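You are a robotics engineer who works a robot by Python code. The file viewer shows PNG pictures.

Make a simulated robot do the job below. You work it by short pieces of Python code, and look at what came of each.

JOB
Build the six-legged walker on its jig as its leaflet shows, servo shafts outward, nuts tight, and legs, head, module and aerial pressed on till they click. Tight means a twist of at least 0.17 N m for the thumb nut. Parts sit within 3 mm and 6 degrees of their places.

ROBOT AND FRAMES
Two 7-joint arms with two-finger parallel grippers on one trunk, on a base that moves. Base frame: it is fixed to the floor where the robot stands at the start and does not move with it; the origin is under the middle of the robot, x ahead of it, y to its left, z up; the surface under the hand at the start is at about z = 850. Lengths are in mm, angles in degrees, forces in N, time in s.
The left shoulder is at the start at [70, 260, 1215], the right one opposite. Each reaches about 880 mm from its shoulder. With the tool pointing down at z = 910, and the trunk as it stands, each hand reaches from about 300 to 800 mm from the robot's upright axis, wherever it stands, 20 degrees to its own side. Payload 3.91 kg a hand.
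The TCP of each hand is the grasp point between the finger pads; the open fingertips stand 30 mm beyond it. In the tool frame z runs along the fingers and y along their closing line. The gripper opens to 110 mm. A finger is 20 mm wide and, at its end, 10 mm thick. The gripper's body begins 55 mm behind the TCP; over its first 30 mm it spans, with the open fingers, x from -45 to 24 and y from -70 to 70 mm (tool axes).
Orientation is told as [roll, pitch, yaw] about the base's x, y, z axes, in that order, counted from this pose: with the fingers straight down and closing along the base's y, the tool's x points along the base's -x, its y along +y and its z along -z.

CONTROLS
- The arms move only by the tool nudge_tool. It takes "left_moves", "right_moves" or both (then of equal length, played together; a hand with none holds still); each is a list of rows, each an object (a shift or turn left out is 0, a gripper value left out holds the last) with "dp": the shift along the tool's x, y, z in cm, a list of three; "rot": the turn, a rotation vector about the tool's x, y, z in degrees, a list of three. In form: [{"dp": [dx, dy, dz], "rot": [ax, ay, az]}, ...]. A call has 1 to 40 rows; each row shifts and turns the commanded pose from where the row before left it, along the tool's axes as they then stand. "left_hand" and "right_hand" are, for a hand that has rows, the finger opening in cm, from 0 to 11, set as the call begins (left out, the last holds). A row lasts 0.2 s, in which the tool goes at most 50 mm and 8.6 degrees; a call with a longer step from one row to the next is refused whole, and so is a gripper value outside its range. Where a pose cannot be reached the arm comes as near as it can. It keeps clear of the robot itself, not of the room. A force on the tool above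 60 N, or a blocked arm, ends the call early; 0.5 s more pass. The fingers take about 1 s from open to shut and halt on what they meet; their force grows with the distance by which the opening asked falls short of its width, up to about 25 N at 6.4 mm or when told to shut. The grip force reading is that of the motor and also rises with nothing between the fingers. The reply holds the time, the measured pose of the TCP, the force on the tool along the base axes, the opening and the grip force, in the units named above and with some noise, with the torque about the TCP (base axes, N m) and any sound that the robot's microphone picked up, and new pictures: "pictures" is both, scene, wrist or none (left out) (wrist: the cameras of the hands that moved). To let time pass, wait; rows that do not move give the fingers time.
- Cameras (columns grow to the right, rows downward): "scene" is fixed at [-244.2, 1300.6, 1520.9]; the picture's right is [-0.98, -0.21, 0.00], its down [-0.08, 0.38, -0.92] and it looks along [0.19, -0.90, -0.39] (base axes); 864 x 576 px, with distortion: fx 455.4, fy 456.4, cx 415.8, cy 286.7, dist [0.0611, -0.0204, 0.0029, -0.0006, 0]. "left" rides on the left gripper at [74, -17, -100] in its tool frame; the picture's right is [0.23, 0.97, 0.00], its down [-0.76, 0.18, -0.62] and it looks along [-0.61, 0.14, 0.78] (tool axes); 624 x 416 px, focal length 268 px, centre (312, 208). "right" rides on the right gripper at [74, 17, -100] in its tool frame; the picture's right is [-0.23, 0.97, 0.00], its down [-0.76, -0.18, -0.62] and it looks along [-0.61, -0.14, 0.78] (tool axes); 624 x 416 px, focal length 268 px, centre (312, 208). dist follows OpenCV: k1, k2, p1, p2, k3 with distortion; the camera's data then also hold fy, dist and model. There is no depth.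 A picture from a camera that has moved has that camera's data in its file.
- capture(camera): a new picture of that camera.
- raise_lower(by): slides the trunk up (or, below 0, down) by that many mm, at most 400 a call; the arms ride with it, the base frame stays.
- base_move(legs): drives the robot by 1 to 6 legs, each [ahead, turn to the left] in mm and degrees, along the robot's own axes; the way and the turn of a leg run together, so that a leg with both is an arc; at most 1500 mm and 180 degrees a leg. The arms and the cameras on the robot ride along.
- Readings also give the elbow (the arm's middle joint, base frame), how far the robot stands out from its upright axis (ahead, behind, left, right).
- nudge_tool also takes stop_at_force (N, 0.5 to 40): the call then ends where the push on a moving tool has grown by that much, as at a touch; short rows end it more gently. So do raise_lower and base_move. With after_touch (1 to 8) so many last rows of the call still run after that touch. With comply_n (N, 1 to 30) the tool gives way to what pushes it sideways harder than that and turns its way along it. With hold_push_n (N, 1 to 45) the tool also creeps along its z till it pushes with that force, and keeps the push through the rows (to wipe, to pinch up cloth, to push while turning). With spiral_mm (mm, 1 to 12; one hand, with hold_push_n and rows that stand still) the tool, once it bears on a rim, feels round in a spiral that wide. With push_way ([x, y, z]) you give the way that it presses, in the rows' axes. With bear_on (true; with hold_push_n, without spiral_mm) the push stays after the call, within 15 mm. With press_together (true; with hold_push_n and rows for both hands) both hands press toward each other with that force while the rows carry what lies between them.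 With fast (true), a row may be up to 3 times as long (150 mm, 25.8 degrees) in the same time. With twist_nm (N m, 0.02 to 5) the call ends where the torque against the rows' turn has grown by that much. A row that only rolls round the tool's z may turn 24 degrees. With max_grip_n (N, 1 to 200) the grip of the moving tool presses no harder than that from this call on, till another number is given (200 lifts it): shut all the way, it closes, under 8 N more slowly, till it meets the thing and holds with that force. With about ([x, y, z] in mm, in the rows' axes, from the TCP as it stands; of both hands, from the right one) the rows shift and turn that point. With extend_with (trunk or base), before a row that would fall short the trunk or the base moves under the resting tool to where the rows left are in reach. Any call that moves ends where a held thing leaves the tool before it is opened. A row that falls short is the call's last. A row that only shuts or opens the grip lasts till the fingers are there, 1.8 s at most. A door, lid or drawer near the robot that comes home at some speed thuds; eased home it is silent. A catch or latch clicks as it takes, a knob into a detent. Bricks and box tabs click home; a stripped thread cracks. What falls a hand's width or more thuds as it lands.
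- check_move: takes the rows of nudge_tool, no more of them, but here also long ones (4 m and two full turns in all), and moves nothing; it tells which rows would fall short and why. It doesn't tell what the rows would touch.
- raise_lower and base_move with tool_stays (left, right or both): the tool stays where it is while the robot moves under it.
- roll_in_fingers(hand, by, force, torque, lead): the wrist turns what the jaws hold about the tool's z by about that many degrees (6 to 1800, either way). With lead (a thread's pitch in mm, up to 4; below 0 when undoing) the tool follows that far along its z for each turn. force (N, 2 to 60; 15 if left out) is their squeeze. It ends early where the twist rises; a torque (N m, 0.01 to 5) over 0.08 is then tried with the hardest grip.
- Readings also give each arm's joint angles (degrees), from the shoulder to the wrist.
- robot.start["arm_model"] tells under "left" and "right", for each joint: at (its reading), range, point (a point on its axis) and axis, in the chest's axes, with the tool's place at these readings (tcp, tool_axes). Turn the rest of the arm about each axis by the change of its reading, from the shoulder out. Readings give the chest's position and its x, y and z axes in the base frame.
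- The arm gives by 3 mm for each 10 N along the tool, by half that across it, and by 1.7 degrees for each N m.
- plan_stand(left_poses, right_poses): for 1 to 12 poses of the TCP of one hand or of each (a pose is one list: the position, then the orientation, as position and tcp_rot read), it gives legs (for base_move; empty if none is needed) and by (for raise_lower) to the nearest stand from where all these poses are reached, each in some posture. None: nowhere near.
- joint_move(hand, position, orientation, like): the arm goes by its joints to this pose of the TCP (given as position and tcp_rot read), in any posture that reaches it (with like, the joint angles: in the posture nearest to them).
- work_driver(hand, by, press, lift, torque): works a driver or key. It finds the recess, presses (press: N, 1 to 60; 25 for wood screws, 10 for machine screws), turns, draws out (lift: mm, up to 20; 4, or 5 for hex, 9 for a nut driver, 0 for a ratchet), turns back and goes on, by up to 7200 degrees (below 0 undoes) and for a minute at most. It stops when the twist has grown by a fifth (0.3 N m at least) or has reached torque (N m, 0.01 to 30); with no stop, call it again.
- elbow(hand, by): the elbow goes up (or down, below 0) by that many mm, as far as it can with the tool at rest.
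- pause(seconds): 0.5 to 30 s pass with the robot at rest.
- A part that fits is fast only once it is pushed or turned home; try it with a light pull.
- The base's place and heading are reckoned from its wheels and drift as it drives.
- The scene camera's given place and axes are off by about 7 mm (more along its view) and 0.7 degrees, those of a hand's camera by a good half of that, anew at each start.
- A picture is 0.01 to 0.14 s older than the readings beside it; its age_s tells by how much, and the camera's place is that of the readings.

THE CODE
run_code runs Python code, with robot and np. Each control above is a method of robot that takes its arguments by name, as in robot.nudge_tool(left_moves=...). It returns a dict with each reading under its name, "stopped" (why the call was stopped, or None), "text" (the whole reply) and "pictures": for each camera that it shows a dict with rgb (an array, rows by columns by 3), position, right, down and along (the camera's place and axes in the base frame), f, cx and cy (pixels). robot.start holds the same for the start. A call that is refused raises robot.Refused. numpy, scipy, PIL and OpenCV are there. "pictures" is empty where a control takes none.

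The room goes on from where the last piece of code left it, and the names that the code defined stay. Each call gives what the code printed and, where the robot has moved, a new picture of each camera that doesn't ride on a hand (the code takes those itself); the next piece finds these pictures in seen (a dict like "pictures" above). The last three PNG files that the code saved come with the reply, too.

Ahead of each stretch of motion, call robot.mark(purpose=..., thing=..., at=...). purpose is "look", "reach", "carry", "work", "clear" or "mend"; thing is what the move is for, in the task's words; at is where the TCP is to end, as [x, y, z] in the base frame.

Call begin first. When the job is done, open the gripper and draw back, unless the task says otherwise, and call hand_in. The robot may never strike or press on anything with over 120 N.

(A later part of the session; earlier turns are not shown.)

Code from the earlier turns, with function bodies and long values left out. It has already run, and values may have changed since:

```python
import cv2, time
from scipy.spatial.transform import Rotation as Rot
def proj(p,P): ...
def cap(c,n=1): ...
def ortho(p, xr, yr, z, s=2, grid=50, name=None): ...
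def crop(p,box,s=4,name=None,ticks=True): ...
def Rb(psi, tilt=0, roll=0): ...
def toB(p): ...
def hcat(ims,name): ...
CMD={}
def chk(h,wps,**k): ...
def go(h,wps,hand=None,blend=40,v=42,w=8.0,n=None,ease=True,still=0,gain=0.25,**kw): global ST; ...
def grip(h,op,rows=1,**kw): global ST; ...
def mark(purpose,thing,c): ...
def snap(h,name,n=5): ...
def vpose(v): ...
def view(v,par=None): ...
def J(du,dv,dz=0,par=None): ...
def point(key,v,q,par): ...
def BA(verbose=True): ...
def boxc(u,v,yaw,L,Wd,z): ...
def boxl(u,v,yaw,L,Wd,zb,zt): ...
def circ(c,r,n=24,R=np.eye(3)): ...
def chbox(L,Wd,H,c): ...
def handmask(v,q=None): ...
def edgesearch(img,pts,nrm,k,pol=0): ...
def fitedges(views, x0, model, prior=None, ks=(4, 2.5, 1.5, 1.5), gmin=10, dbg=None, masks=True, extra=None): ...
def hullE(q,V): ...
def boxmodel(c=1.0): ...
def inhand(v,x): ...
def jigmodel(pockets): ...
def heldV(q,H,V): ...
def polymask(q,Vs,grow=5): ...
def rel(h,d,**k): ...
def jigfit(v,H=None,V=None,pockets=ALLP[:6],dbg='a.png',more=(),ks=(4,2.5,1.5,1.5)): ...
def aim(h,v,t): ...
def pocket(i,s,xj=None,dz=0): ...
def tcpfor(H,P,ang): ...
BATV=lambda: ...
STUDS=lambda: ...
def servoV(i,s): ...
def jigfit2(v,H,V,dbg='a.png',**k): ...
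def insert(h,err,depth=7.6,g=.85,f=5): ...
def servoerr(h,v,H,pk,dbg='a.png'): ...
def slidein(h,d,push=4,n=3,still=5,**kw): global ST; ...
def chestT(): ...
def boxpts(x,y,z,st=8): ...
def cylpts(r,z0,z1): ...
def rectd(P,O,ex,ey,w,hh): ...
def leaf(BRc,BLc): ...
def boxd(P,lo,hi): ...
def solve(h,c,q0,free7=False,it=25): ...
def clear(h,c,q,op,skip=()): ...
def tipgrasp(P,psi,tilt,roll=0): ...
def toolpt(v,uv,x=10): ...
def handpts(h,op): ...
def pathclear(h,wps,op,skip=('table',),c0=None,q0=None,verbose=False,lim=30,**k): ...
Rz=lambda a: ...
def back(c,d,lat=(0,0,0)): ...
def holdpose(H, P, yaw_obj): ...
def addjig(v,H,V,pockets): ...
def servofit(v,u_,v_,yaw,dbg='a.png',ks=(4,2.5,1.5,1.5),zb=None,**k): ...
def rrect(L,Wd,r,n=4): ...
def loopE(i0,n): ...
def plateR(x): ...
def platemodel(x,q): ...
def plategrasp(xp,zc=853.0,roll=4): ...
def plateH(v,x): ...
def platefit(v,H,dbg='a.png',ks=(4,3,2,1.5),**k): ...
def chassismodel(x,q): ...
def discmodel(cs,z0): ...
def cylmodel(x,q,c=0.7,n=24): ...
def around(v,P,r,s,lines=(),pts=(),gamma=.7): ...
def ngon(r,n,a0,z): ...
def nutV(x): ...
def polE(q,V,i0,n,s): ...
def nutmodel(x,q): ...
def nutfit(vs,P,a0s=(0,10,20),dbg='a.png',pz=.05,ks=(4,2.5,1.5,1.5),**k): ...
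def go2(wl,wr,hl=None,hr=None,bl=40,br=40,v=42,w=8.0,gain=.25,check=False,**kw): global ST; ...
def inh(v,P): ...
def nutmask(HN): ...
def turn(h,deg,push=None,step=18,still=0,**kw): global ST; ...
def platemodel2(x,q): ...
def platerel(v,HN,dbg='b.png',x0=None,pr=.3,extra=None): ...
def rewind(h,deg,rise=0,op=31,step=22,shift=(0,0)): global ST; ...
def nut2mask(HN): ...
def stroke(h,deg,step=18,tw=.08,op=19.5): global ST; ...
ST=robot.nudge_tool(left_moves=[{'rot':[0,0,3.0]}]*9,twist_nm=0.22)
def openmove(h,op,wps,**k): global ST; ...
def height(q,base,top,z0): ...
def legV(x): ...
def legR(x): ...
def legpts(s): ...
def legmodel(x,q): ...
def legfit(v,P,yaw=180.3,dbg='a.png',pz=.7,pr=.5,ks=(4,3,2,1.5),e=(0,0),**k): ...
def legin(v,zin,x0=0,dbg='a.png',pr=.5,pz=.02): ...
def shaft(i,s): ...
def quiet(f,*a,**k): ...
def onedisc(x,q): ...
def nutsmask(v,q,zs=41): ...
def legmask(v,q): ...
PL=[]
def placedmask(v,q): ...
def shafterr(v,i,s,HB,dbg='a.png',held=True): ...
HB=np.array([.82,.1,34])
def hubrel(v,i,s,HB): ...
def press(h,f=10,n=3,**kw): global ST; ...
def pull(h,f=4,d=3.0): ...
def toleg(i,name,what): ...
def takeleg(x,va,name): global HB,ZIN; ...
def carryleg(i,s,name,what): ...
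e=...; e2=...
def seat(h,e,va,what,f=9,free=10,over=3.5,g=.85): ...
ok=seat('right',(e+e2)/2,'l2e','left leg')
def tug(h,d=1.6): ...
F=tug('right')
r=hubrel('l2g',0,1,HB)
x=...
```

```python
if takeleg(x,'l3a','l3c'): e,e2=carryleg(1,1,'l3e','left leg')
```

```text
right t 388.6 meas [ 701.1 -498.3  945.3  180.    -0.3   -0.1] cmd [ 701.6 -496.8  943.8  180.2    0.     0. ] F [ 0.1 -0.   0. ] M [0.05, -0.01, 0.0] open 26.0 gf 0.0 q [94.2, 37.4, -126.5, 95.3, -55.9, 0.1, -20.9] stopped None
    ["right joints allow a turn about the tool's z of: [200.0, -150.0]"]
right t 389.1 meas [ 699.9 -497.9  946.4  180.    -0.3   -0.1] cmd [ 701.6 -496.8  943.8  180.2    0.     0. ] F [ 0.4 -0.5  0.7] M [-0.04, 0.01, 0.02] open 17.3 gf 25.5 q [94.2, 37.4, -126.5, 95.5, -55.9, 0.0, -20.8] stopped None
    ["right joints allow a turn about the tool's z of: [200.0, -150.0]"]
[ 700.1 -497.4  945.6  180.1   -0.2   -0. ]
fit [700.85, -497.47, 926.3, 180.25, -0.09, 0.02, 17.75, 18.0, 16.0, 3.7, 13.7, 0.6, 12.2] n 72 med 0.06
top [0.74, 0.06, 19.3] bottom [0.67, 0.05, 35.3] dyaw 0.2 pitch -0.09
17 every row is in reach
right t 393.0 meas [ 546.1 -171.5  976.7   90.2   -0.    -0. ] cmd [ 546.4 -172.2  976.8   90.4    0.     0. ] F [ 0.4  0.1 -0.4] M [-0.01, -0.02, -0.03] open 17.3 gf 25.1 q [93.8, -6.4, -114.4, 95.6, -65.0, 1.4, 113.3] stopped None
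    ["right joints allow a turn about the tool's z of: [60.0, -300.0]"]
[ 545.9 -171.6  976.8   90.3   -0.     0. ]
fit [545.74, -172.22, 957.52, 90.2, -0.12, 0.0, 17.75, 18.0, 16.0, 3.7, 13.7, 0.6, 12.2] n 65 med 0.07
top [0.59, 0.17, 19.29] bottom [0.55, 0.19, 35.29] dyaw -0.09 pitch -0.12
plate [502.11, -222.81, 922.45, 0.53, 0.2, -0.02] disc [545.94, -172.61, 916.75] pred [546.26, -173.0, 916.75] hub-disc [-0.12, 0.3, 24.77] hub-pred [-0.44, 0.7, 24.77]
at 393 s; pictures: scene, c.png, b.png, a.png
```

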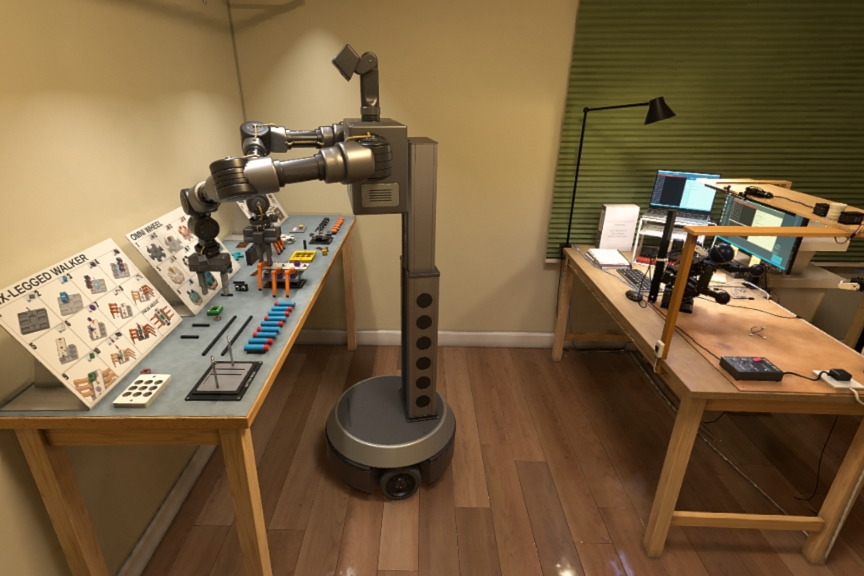

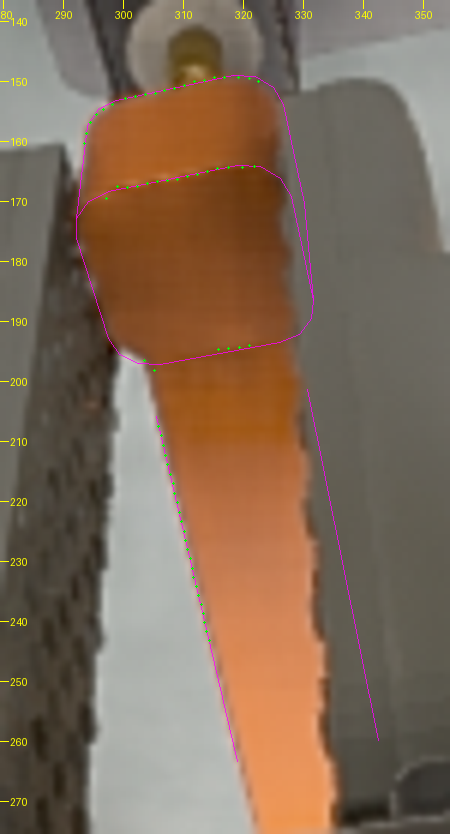

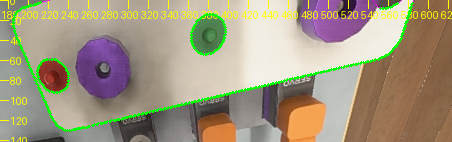

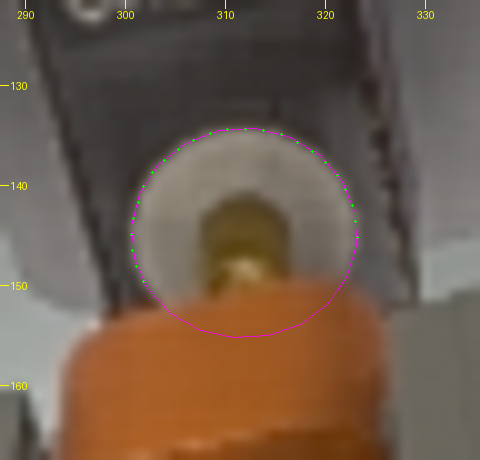

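```python
def finishleg(i,s,name,what):
    ok=seat('right',e,name+'e',what)
    snap('right',name+'f');r=hubrel(name+'f',i,s,HB);legin(name+'f',ZIN,x0=HB[0],dbg='c.png')
    if not ok or r[2]>1.5: print('NOT SEATED');return False
    F=tug('right',1.8)
    snap('right',name+'g');r2=hubrel(name+'g',i,s,HB)
    if F<-1.5 and r2[2]-r[2]<.6: PL.append((i,s));return True
    print('PULL UNCLEAR');return False
if finishleg(1,1,'l3','left leg'): x=toleg(3,'l4a','right leg')
```

```text
shift [-0.1  0. ]
right t 395.1 meas [ 547.  -171.9  953.1   90.4   -0.1    0.2] cmd [ 547.  -171.9  953.1   90.4   -0.1    0.2] F [1.1 0.5 0.6] M [-0.05, -0.0, 0.01] open 17.3 gf 24.8 q [91.1, -7.3, -117.1, 93.0, -62.8, -0.4, 111.8] stopped stopped in row 7 (right hand): the force on the tool changed by as much as was asked; the commanded pose now lies on the row's line, as far along as the tool got
    ["right joints allow a turn about the tool's z of: [60.0, -300.0]", 'heard: snap', "stopped in row 7 (right hand): the force on the tool changed by as much as was asked; the commanded pose now lies on the row's line, as far along as the tool got"]
plate [502.71, -222.99, 922.59, 0.63, 0.05, -0.0] hub-pred [-0.47, 0.43, 0.39]
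fit [546.36, -172.6, 933.28, 90.73, -0.1, 0.01, 17.75, 18.0, 16.0, 3.7, 13.7, 0.6, 12.2] n 58 med 0.07
top [0.63, -0.01, 19.29] bottom [0.58, 0.03, 35.29] dyaw 0.3 pitch -0.1
right t 395.8 meas [ 546.8 -172.7  953.2   90.3    0.1    0.1] cmd [ 547.  -171.9  954.9   90.4   -0.1    0.2] F [-0.1  0.5 -3.6] M [0.04, -0.04, -0.03] open 17.3 gf 24.8 q [91.1, -7.0, -117.0, 93.4, -62.7, -0.6, 111.9] stopped None
    ["right joints allow a turn about the tool's z of: [60.0, -300.0]"]
pull -2.91
plate [502.51, -223.33, 923.2, 0.29, -0.11, -0.01] hub-pred [-0.38, 0.36, 0.65]
16 every row is in reach
right t 400.0 meas [ 698.5 -537.   964.   180.2    0.2   -0.1] cmd [ 700.4 -535.8  964.2  180.3    0.1   -0. ] F [-0.1  0.  -0.9] M [-0.02, 0.0, 0.01] open 26.6 gf 0.1 q [96.2, 43.9, -124.0, 97.8, -60.2, 0.7, -25.4] stopped None
    ["right joints allow a turn about the tool's z of: [200.0, -150.0]"]
[ 698.6 -536.2  964.2  180.2    0.1   -0. ]
fit [701.16, -535.08, 926.3, 179.96, 0.0, -0.0, 17.76, 18.0, 16.0, 3.7, 13.48, 0.6, 12.2] n 169 med 0.13
at 400 s; pictures: scene, c.png, a.png
```

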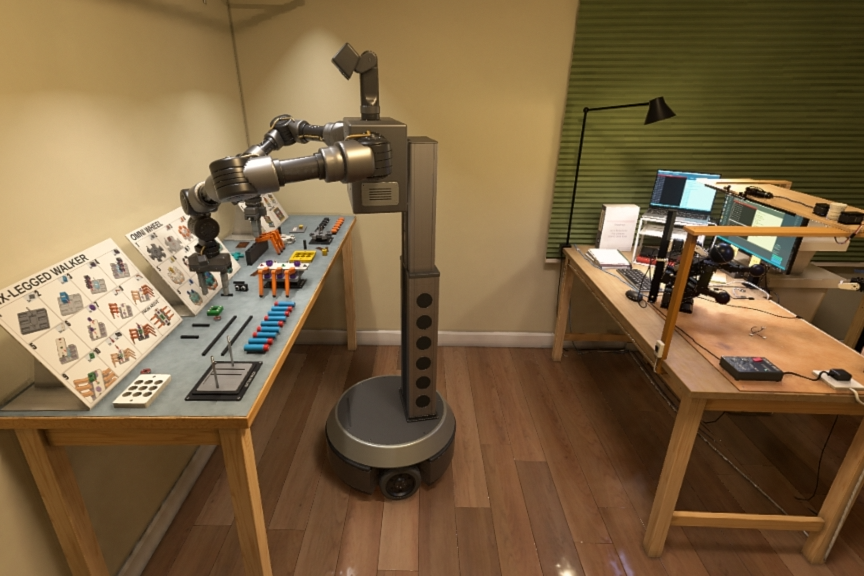

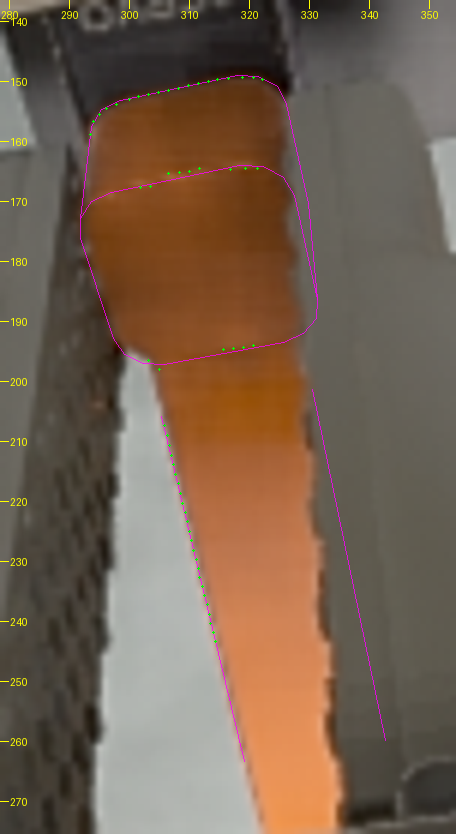

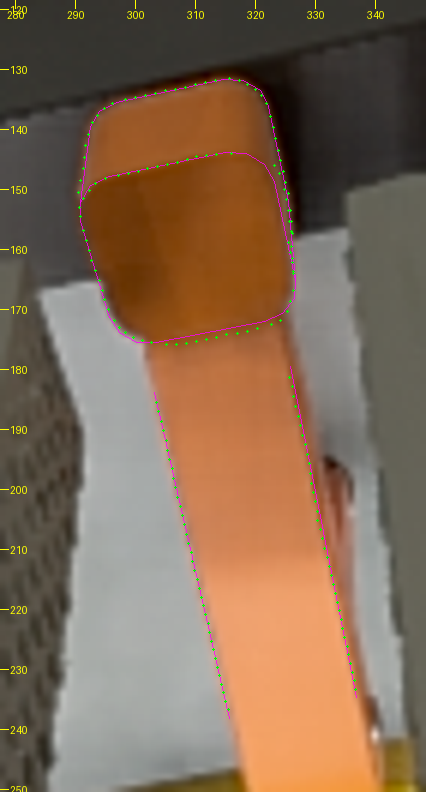

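```python
hcat([ortho(view('na9'),(400,720),(-520,-200),852,2),ortho(view('nb6'),(400,720),(-520,-200),852,2),ortho(view('l4a'),(400,720),(-520,-200),852,2)],'a.png')
s=toB(cap('scene',5))
uv=proj(s,J(0,0,20))
crop(s,(int(uv[0])-70,int(uv[1])-55,int(uv[0])+60,int(uv[1])+45),8,'b.png')
```

```text
at 400 s; pictures: a.png, b.png
```

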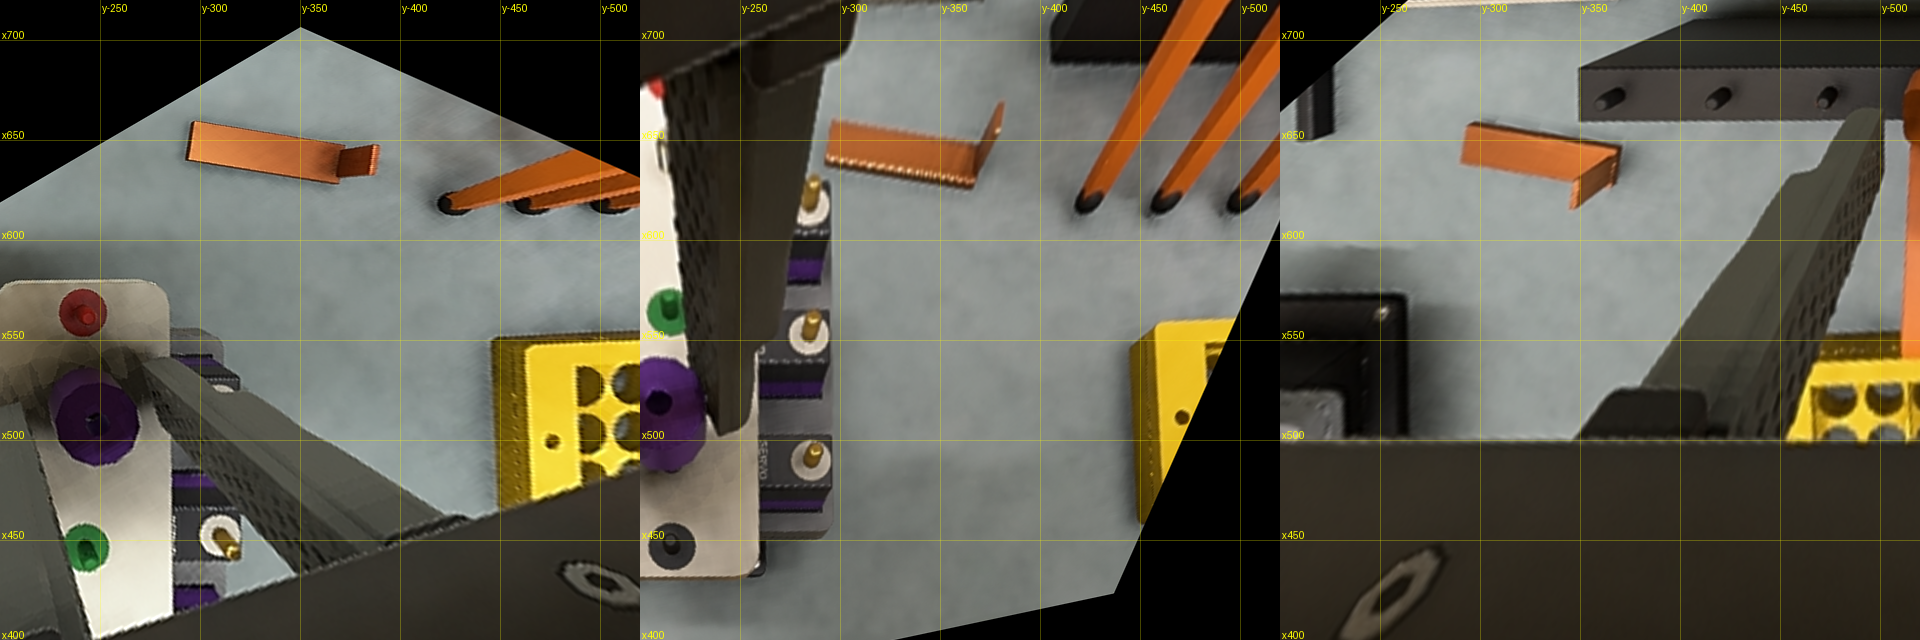

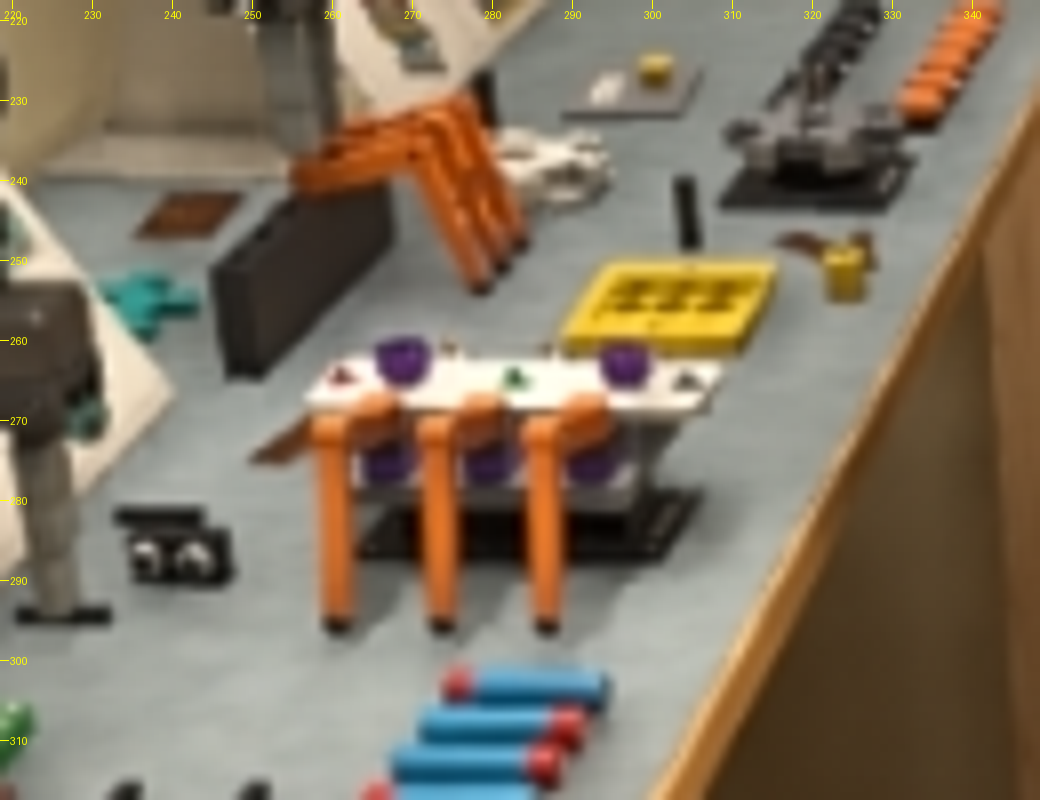

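```python
if takeleg(x,'l4a','l4c'): e,e2=carryleg(-1,-1,'l4e','right leg')
```

```text
right t 401.3 meas [ 700.2 -536.5  945.3  180.1    0.1   -0.1] cmd [ 701.8 -535.1  944.6  180.2    0.     0. ] F [-0.8 -0.3  0.6] M [0.01, -0.01, 0.01] open 26.6 gf 0.0 q [93.7, 43.1, -124.1, 95.5, -58.4, -0.2, -26.5] stopped None
    ["right joints allow a turn about the tool's z of: [200.0, -150.0]"]
right t 402.5 meas [ 701.9 -535.1  944.7  180.2    0.    -0.1] cmd [ 701.8 -535.1  944.6  180.2    0.     0. ] F [2.1 0.5 3.2] M [0.0, 0.02, -0.03] open 17.4 gf 24.7 q [93.6, 43.1, -124.1, 95.4, -58.4, -0.2, -26.5] stopped None
    ["right joints allow a turn about the tool's z of: [200.0, -150.0]"]
[ 701.1 -535.5  944.4  180.2    0.    -0.1]
fit [701.13, -535.45, 926.3, 180.31, 0.06, 0.03, 17.75, 18.0, 16.0, 3.7, 13.7, 0.6, 12.2] n 70 med 0.06
top [0.08, -0.03, 18.09] bottom [0.1, -0.05, 34.09] dyaw 0.13 pitch 0.06
17 every row is in reach
right t 406.4 meas [ 455.6 -271.7  976.6  270.4   -0.2    0.3] cmd [ 456.9 -272.   975.8  270.4   -0.1    0.1] F [ 0.3 -1.2 -0.1] M [0.0, -0.05, -0.02] open 17.4 gf 24.9 q [92.7, -0.2, -116.9, 125.7, -65.9, -13.0, -45.8] stopped None
    ["right joints allow a turn about the tool's z of: [210.0, -120.0]"]
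[ 455.5 -272.2  976.2  270.4   -0.1    0.2]
fit [455.49, -272.04, 958.15, 270.44, -0.22, 0.14, 17.74, 18.0, 16.0, 3.7, 13.7, 0.6, 12.2] n 68 med 0.1
top [0.16, 0.08, 18.1] bottom [0.06, 0.18, 34.1] dyaw 0.07 pitch -0.22
plate [501.93, -222.57, 922.25, 0.27, -0.16, 0.11] disc [456.93, -271.28, 916.55] pred [456.76, -271.38, 916.55] hub-disc [-1.48, -0.78, 25.61] hub-pred [-1.31, -0.68, 25.61]
at 406 s; pictures: scene, c.png, b.png, a.png
```

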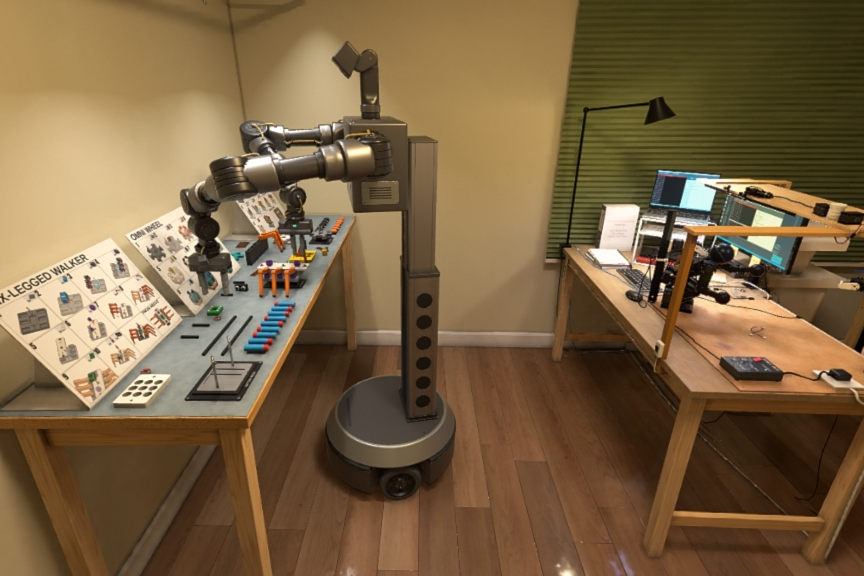

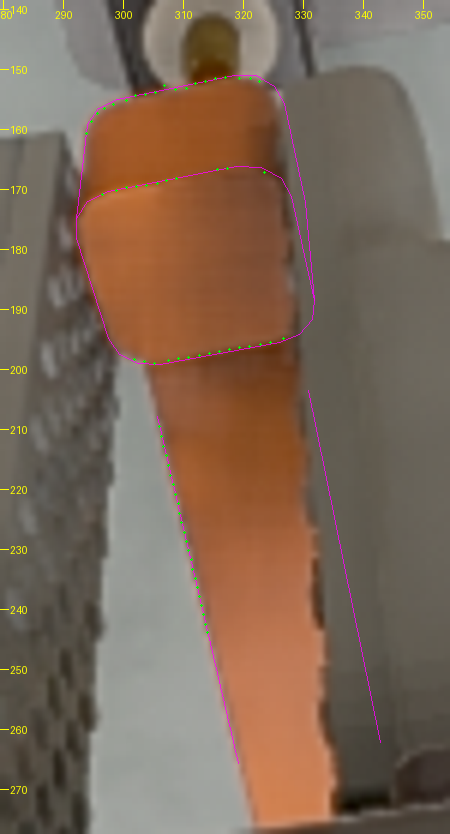

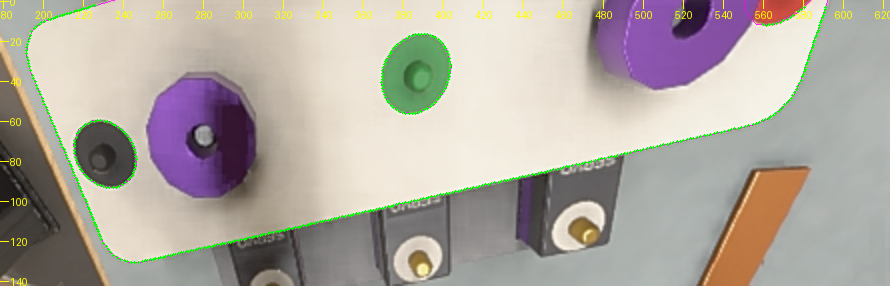

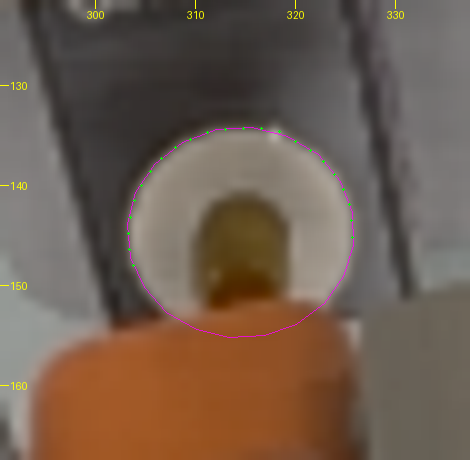

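```python
if finishleg(-1,-1,'l4','right leg'): x=toleg(4,'l5a','right leg')
```

```text
shift [0.6 0.6]
right t 408.5 meas [ 457.9 -273.3  951.4  270.4   -0.2    0.2] cmd [ 457.9 -273.3  951.4  270.4   -0.2    0.2] F [-0.1  1.3  0.7] M [-0.03, -0.06, -0.03] open 17.4 gf 24.9 q [89.2, -0.3, -118.9, 122.5, -65.4, -15.7, -48.6] stopped stopped in row 7 (right hand): the force on the tool changed by as much as was asked; the commanded pose now lies on the row's line, as far along as the tool got
    ["right joints allow a turn about the tool's z of: [220.0, -120.0]", 'heard: snap', "stopped in row 7 (right hand): the force on the tool changed by as much as was asked; the commanded pose now lies on the row's line, as far along as the tool got"]
plate [502.6, -224.08, 923.17, 0.27, -0.09, 0.44] hub-pred [0.39, -0.11, -0.38]
fit [457.68, -272.96, 933.1, 270.55, -0.41, 0.07, 17.74, 18.0, 16.0, 3.7, 13.7, 0.6, 12.2] n 71 med 0.12
top [0.19, -0.08, 18.1] bottom [0.03, -0.02, 34.1] dyaw 0.2 pitch -0.41
right t 409.2 meas [ 457.9 -273.   951.8  270.3    0.2    0. ] cmd [ 457.9 -273.3  953.2  270.4   -0.2    0.2] F [ 1.6  0.4 -2.1] M [-0.04, -0.05, -0.03] open 17.4 gf 25.0 q [89.3, -0.6, -118.8, 122.5, -65.6, -15.5, -48.3] stopped None
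    ["right joints allow a turn about the tool's z of: [220.0, -120.0]"]
pull -2.95
plate [502.39, -223.85, 923.89, 0.29, -0.08, 0.14] hub-pred [0.38, -0.14, -0.13]
16 every row is in reach
right t 413.5 meas [ 700.9 -574.6  964.7  180.4    0.1   -0.4] cmd [ 701.2 -573.8  964.4  180.3    0.    -0.1] F [0.2 0.1 0. ] M [0.02, 0.01, 0.01] open 26.7 gf 0.2 q [95.7, 48.3, -123.4, 96.3, -61.0, 0.6, -31.2] stopped None
    ["right joints allow a turn about the tool's z of: [210.0, -140.0]"]
[ 700.5 -574.2  964.4  180.4    0.1   -0.3]
fit [701.27, -574.09, 926.3, 180.05, -0.0, -0.01, 17.75, 18.0, 16.0, 3.7, 13.45, 0.6, 12.2] n 170 med 0.11
at 414 s; pictures: scene, c.png, a.png
```

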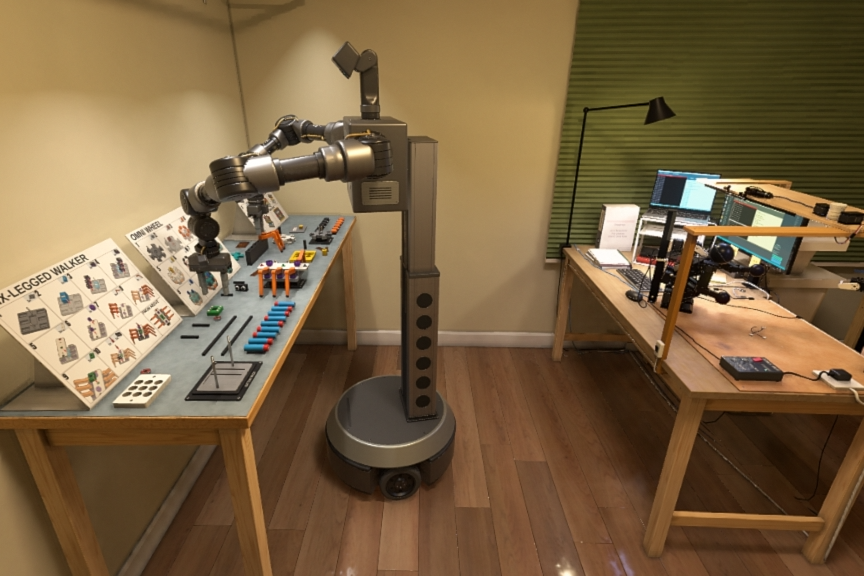

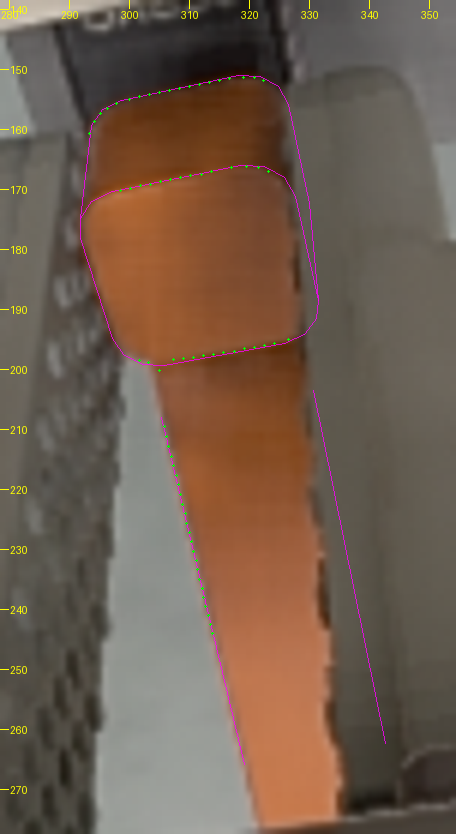

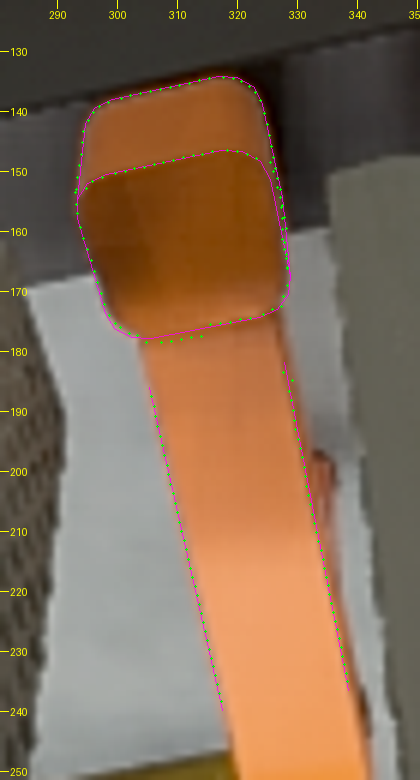

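```python
if takeleg(x,'l5a','l5c'): e,e2=carryleg(0,-1,'l5e','right leg')
```

```text
right t 415.0 meas [ 700.3 -571.4  946.6  180.1    0.1   -0.4] cmd [ 701.4 -573.7  944.6  180.2    0.     0. ] F [0.1 0.3 0.5] M [-0.02, 0.0, 0.0] open 26.7 gf 0.1 q [93.0, 47.6, -123.3, 94.7, -59.2, -0.5, -31.5] stopped None
    ["right joints allow a turn about the tool's z of: [210.0, -140.0]"]
right t 416.1 meas [ 700.8 -571.7  946.7  180.     0.1   -0.5] cmd [ 701.4 -573.7  944.6  180.2    0.     0. ] F [ 0.6 -2.   0.9] M [-0.05, -0.0, 0.02] open 17.4 gf 24.7 q [93.0, 47.5, -123.3, 94.6, -59.3, -0.5, -31.4] stopped None
    ["right joints allow a turn about the tool's z of: [210.0, -140.0]"]
[ 700.5 -572.6  945.6  180.1    0.    -0.3]
fit [701.35, -572.79, 926.3, 180.24, 0.03, -0.03, 17.75, 18.0, 16.0, 3.7, 13.7, 0.6, 12.2] n 72 med 0.05
top [0.82, 0.06, 19.35] bottom [0.84, -0.04, 35.35] dyaw 0.17 pitch 0.03
17 every row is in reach
right t 420.0 meas [ 501.3 -270.4  974.6  270.3   -0.1    0. ] cmd [ 502.1 -271.9  976.3  270.4   -0.     0. ] F [-1.1  0.3 -1. ] M [-0.01, 0.0, -0.01] open 17.4 gf 25.6 q [93.7, 4.2, -115.6, 119.5, -65.8, -8.9, -55.6] stopped None
    ["right joints allow a turn about the tool's z of: [230.0, -120.0]"]
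[ 501.4 -271.1  975.2  270.3   -0.    -0. ]
fit [501.21, -270.17, 955.88, 271.31, -0.45, 0.14, 17.74, 18.0, 16.0, 3.7, 13.7, 0.6, 12.2] n 73 med 0.15
top [0.88, -0.21, 19.35] bottom [0.75, -0.18, 35.35] dyaw 1.01 pitch -0.45
plate [502.1, -224.44, 922.47, 0.3, -0.19, 0.35] disc [501.57, -272.53, 916.77] pred [501.95, -273.04, 916.77] hub-disc [-0.04, 2.33, 23.12] hub-pred [-0.42, 2.84, 23.12]
at 420 s; pictures: scene, c.png, b.png, a.png
```

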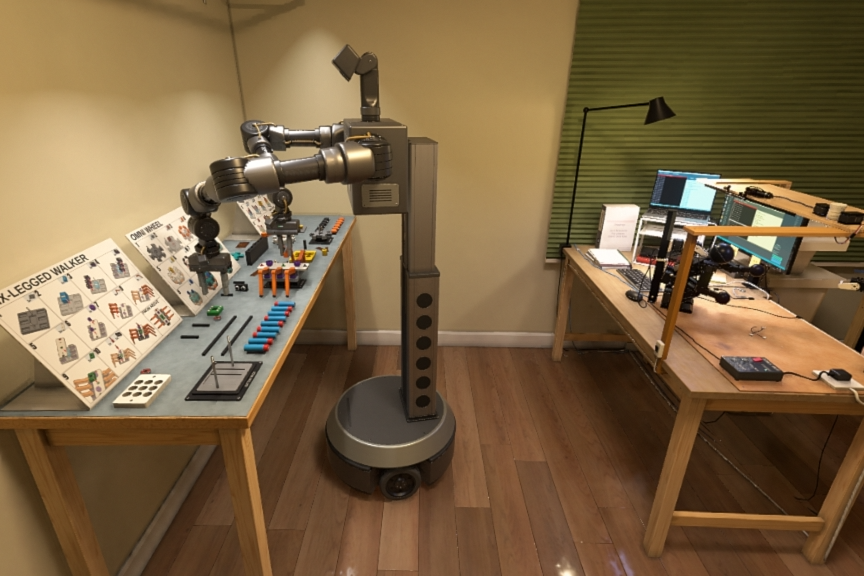

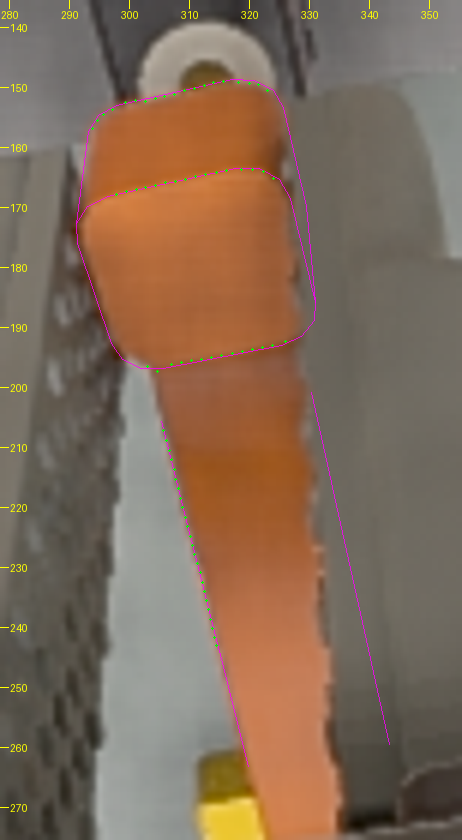

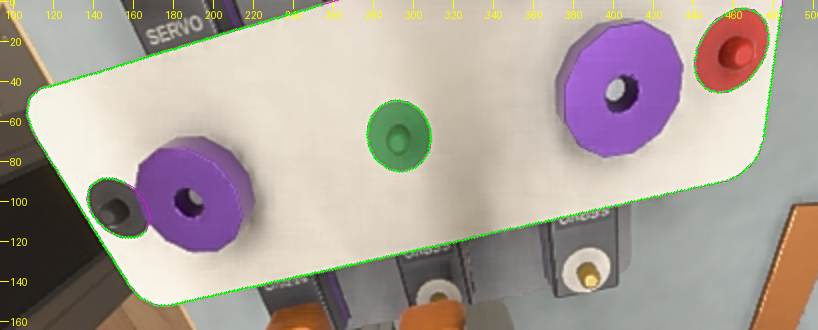

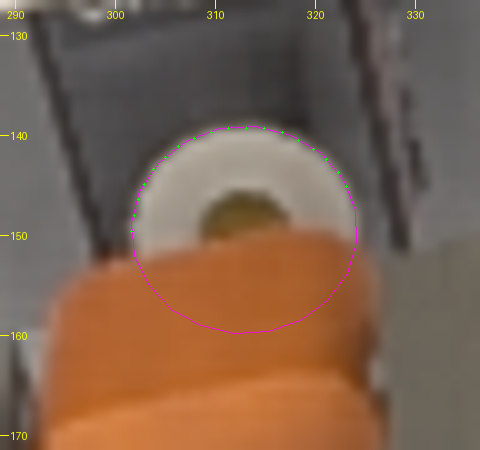

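```python
if finishleg(0,-1,'l5','right leg'): x=toleg(5,'l6a','right leg')
```

```text
shift [-0.3 -1.6]
right t 422.2 meas [ 501.3 -272.6  952.2  270.     0.1   -0.1] cmd [ 501.3 -272.6  952.2  270.     0.1   -0.1] F [ 2.6 -0.1  1.2] M [-0.01, 0.05, 0.01] open 17.4 gf 24.7 q [90.8, 4.1, -117.3, 117.6, -65.3, -11.7, -57.2] stopped stopped in row 7 (right hand): the force on the tool changed by as much as was asked; the commanded pose now lies on the row's line, as far along as the tool got
    ["right joints allow a turn about the tool's z of: [230.0, -120.0]", 'heard: snap', "stopped in row 7 (right hand): the force on the tool changed by as much as was asked; the commanded pose now lies on the row's line, as far along as the tool got"]
plate [501.89, -223.6, 922.77, 0.16, -0.16, 0.38] hub-pred [-0.35, 0.26, -0.24]
fit [501.11, -271.85, 932.83, 270.59, -0.6, 0.09, 17.74, 18.0, 16.0, 3.7, 13.7, 0.6, 12.2] n 72 med 0.12
top [0.91, -0.02, 19.35] bottom [0.77, -0.03, 35.35] dyaw 0.54 pitch -0.6
right t 422.8 meas [ 501.2 -272.3  952.5  270.     0.2   -0.1] cmd [ 501.3 -272.6  954.   270.     0.1   -0.1] F [ 2.   0.6 -4.3] M [-0.15, -0.01, -0.02] open 17.4 gf 25.1 q [90.9, 3.9, -117.3, 117.6, -65.4, -11.5, -57.0] stopped None
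    ["right joints allow a turn about the tool's z of: [230.0, -120.0]"]
pull -3.86
plate [501.84, -223.22, 923.17, 0.16, -0.14, 0.18] hub-pred [-0.4, 0.24, -0.11]
16 every row is in reach
right t 427.8 meas [ 702.8 -608.6  963.2  180.8    0.2   -0.1] cmd [ 701.8 -610.8  964.   180.4    0.1   -0. ] F [-0.3 -0.6  0.1] M [0.02, 0.02, -0.03] open 26.6 gf 0.0 q [94.7, 53.0, -120.5, 94.6, -63.2, 0.7, -37.7] stopped None
    ["right joints allow a turn about the tool's z of: [210.0, -140.0]"]
[ 701.9 -609.2  963.5  180.7    0.1   -0. ]
fit [700.96, -611.95, 926.3, 181.14, -0.0, -0.0, 17.74, 18.0, 16.0, 3.7, 14.91, 0.6, 12.2] n 153 med 0.14
at 428 s; pictures: scene, c.png, a.png
```

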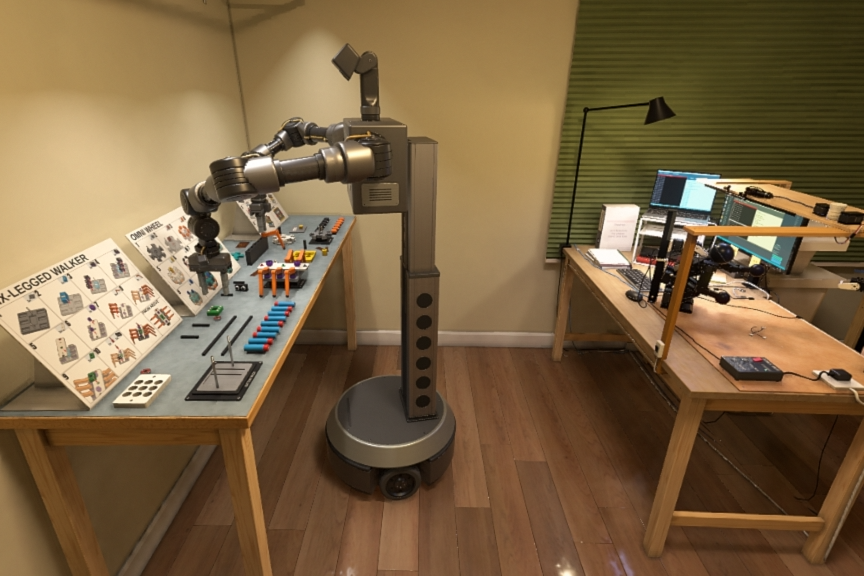

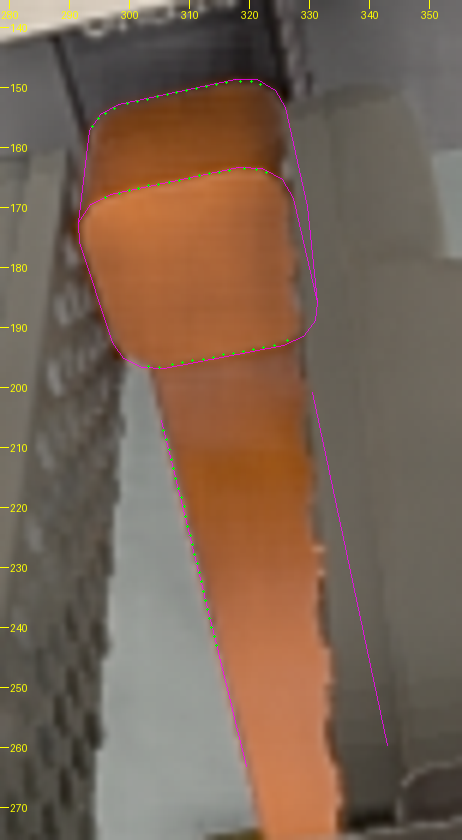

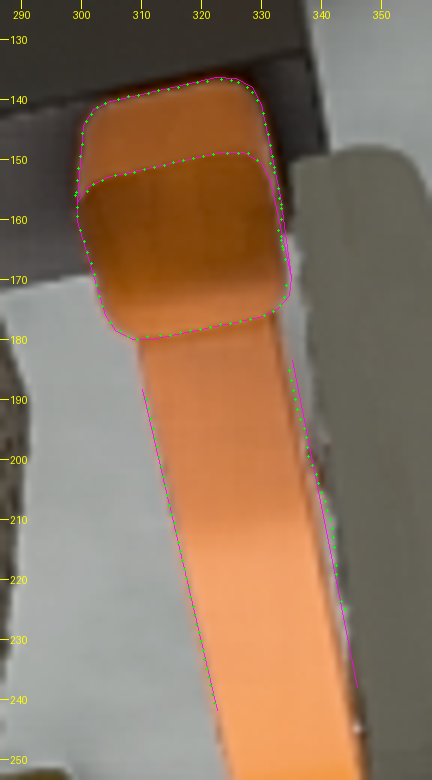

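```python
if takeleg(x,'l6a','l6c'): e,e2=carryleg(1,-1,'l6e','right leg')
```

```text
right t 429.2 meas [ 704.2 -612.2  944.3  180.2   -0.     0.1] cmd [ 701.1 -612.5  944.8  180.2    0.     0. ] F [-0.4  0.3 -0.2] M [0.0, 0.01, -0.03] open 26.6 gf 0.0 q [93.1, 52.3, -122.5, 92.8, -59.9, 0.4, -38.0] stopped None
    ["right joints allow a turn about the tool's z of: [210.0, -140.0]"]
right t 429.7 meas [ 704.4 -612.2  944.   180.2   -0.     0.1] cmd [ 701.1 -612.5  944.8  180.2    0.     0. ] F [ 0.5 -0.1  0.4] M [0.01, -0.0, -0.02] open 17.3 gf 24.9 q [93.0, 52.3, -122.4, 92.8, -59.9, 0.4, -38.0] stopped None
    ["right joints allow a turn about the tool's z of: [210.0, -140.0]"]
[ 702.5 -612.   944.7  180.3    0.     0. ]
fit [700.61, -612.05, 926.3, 180.08, -0.06, -0.03, 17.75, 18.0, 16.0, 3.7, 13.7, 0.6, 12.2] n 67 med 0.06
top [-1.84, 0.07, 18.44] bottom [-1.85, 0.07, 34.44] dyaw -0.18 pitch -0.06
17 every row is in reach
right t 433.6 meas [ 547.8 -269.8  972.8  270.3    0.2   -0.2] cmd [ 547.4 -269.4  975.2  270.4    0.1   -0.1] F [-0.  -0.2  0.2] M [0.02, -0.04, -0.02] open 17.3 gf 24.9 q [94.6, 7.0, -116.3, 112.0, -64.5, -5.1, -65.5] stopped None
    ["right joints allow a turn about the tool's z of: [240.0, -110.0]"]
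[ 547.3 -269.4  974.2  270.4    0.1   -0.1]
fit [547.62, -271.05, 955.73, 269.99, -0.67, 0.21, 17.75, 18.0, 16.0, 3.7, 13.7, 0.6, 12.2] n 70 med 0.11
top [-1.62, 0.26, 18.44] bottom [-1.77, 0.29, 34.44] dyaw -0.37 pitch -0.67
plate [501.54, -223.26, 922.0, 0.16, -0.16, 0.23] disc [546.0, -271.53, 916.3] pred [546.28, -271.73, 916.3] hub-disc [1.5, 0.22, 23.42] hub-pred [1.22, 0.41, 23.42]
at 434 s; pictures: scene, c.png, b.png, a.png
```

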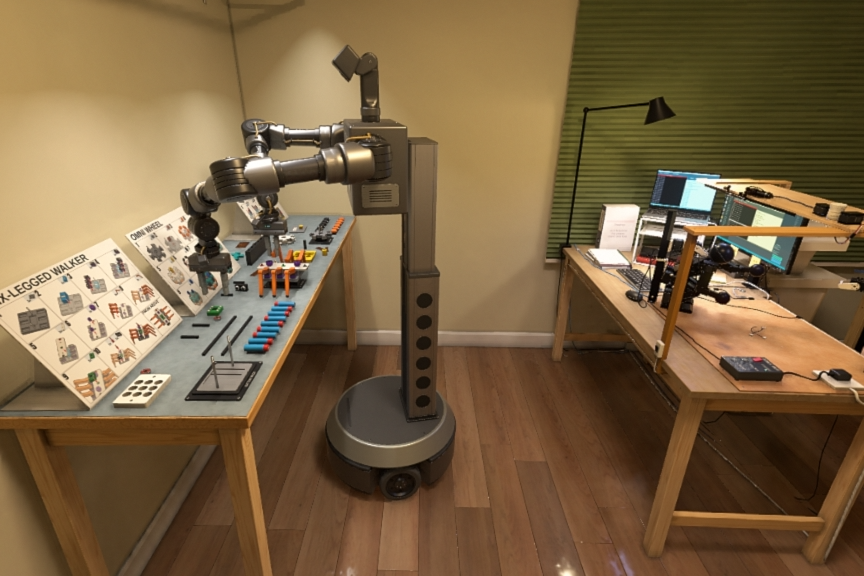

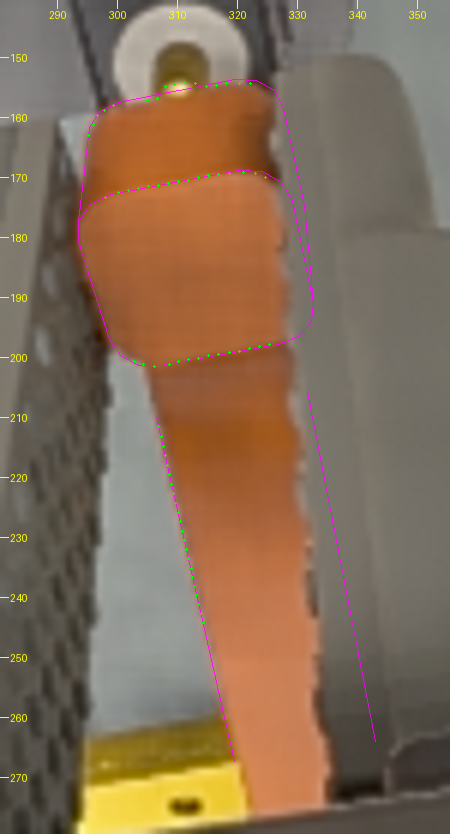

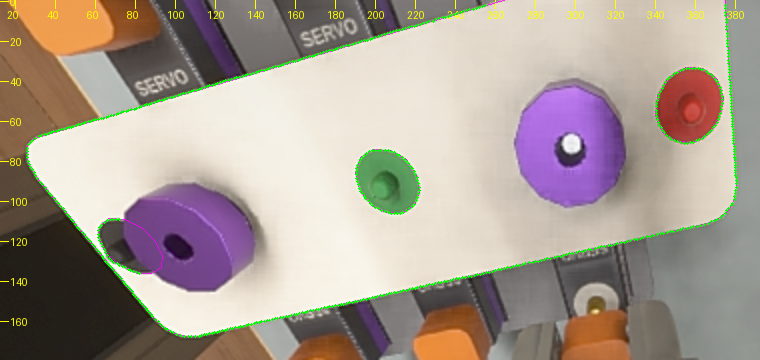

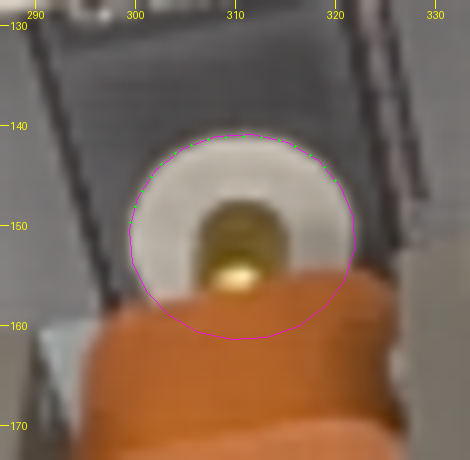

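```python
ok=finishleg(1,-1,'l6','right leg');print(ok,PL)
AER=np.array([911,-485.6,851.5])
def cylV(r,z0,z1,n=20): return np.vstack([ngon(r,n,0,z0),ngon(r,n,0,z1)])
def aermodel(x,q):
    rb,hb,rm,hm=x[3:7]
    V=np.vstack([cylV(rb,0,hb),cylV(rm,hb+3,hm)])
    if len(x)>7:V=V@Rot.from_rotvec([x[7],x[8],0],degrees=True).as_matrix().T
    V=V+x[:3]
    if q is None:return V,None
    E=[(int(a),int(b)) for a,b in hullE(q,V[:40])]
    uv=proj(q,V);mast=cv2.convexHull(uv[40:].astype(np.float32))
    E=[e for e in E if cv2.pointPolygonTest(mast,tuple(map(float,(uv[e[0]]+uv[e[1]])/2)),True)<-1.5]
    E+=[(int(a)+40,int(b)+40) for a,b in hullE(q,V[40:]) if a>=20 or b>=20]
    return V,E
xa=fitedges(['s3a','r2'],np.r_[AER,9,16,2.5,48],aermodel,[5,5,.5,2,3,1,5],dbg='a.png')
```

```text
shift [-1.3 -0.2]
right t 435.8 meas [ 547.5 -268.6  950.4  270.3    0.3   -0.2] cmd [ 547.5 -268.6  950.4  270.3    0.3   -0.2] F [-0.5  0.5  0.6] M [-0.02, 0.04, 0.01] open 17.3 gf 25.0 q [91.8, 6.5, -117.6, 110.0, -63.6, -7.4, -66.9] stopped stopped in row 7 (right hand): the force on the tool changed by as much as was asked; the commanded pose now lies on the row's line, as far along as the tool got
    ["right joints allow a turn about the tool's z of: [240.0, -110.0]", 'heard: snap', "stopped in row 7 (right hand): the force on the tool changed by as much as was asked; the commanded pose now lies on the row's line, as far along as the tool got"]
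plate [502.7, -222.63, 921.37, 0.17, -0.23, 0.7] hub-pred [-0.17, 0.18, 0.43]
fit [547.18, -270.68, 932.1, 270.37, -0.84, 0.04, 17.74, 18.0, 16.0, 3.7, 13.69, 0.6, 12.2] n 71 med 0.12
top [-1.67, 0.06, 18.44] bottom [-1.84, 0.02, 34.44] dyaw 0.04 pitch -0.84
right t 436.4 meas [ 547.3 -268.5  950.7  270.3    0.4   -0.2] cmd [ 547.5 -268.6  952.2  270.3    0.3   -0.2] F [ 0.7 -0.4 -5. ] M [-0.08, -0.11, 0.0] open 17.3 gf 24.6 q [91.9, 6.4, -117.6, 110.2, -63.8, -7.5, -66.5] stopped None
    ["right joints allow a turn about the tool's z of: [240.0, -110.0]"]
pull -3.93
plate [502.64, -222.61, 922.05, 0.18, -0.24, 0.63] hub-pred [-0.22, 0.17, 0.53]
True [(-1, 1), (0, 1), (1, 1), (-1, -1), (0, -1), (1, -1)]
fit [912.74, -485.22, 848.36, 9.13, 15.61, 2.82, 49.6] n 196 med 0.17
at 436 s; pictures: scene, c.png, a.png
```

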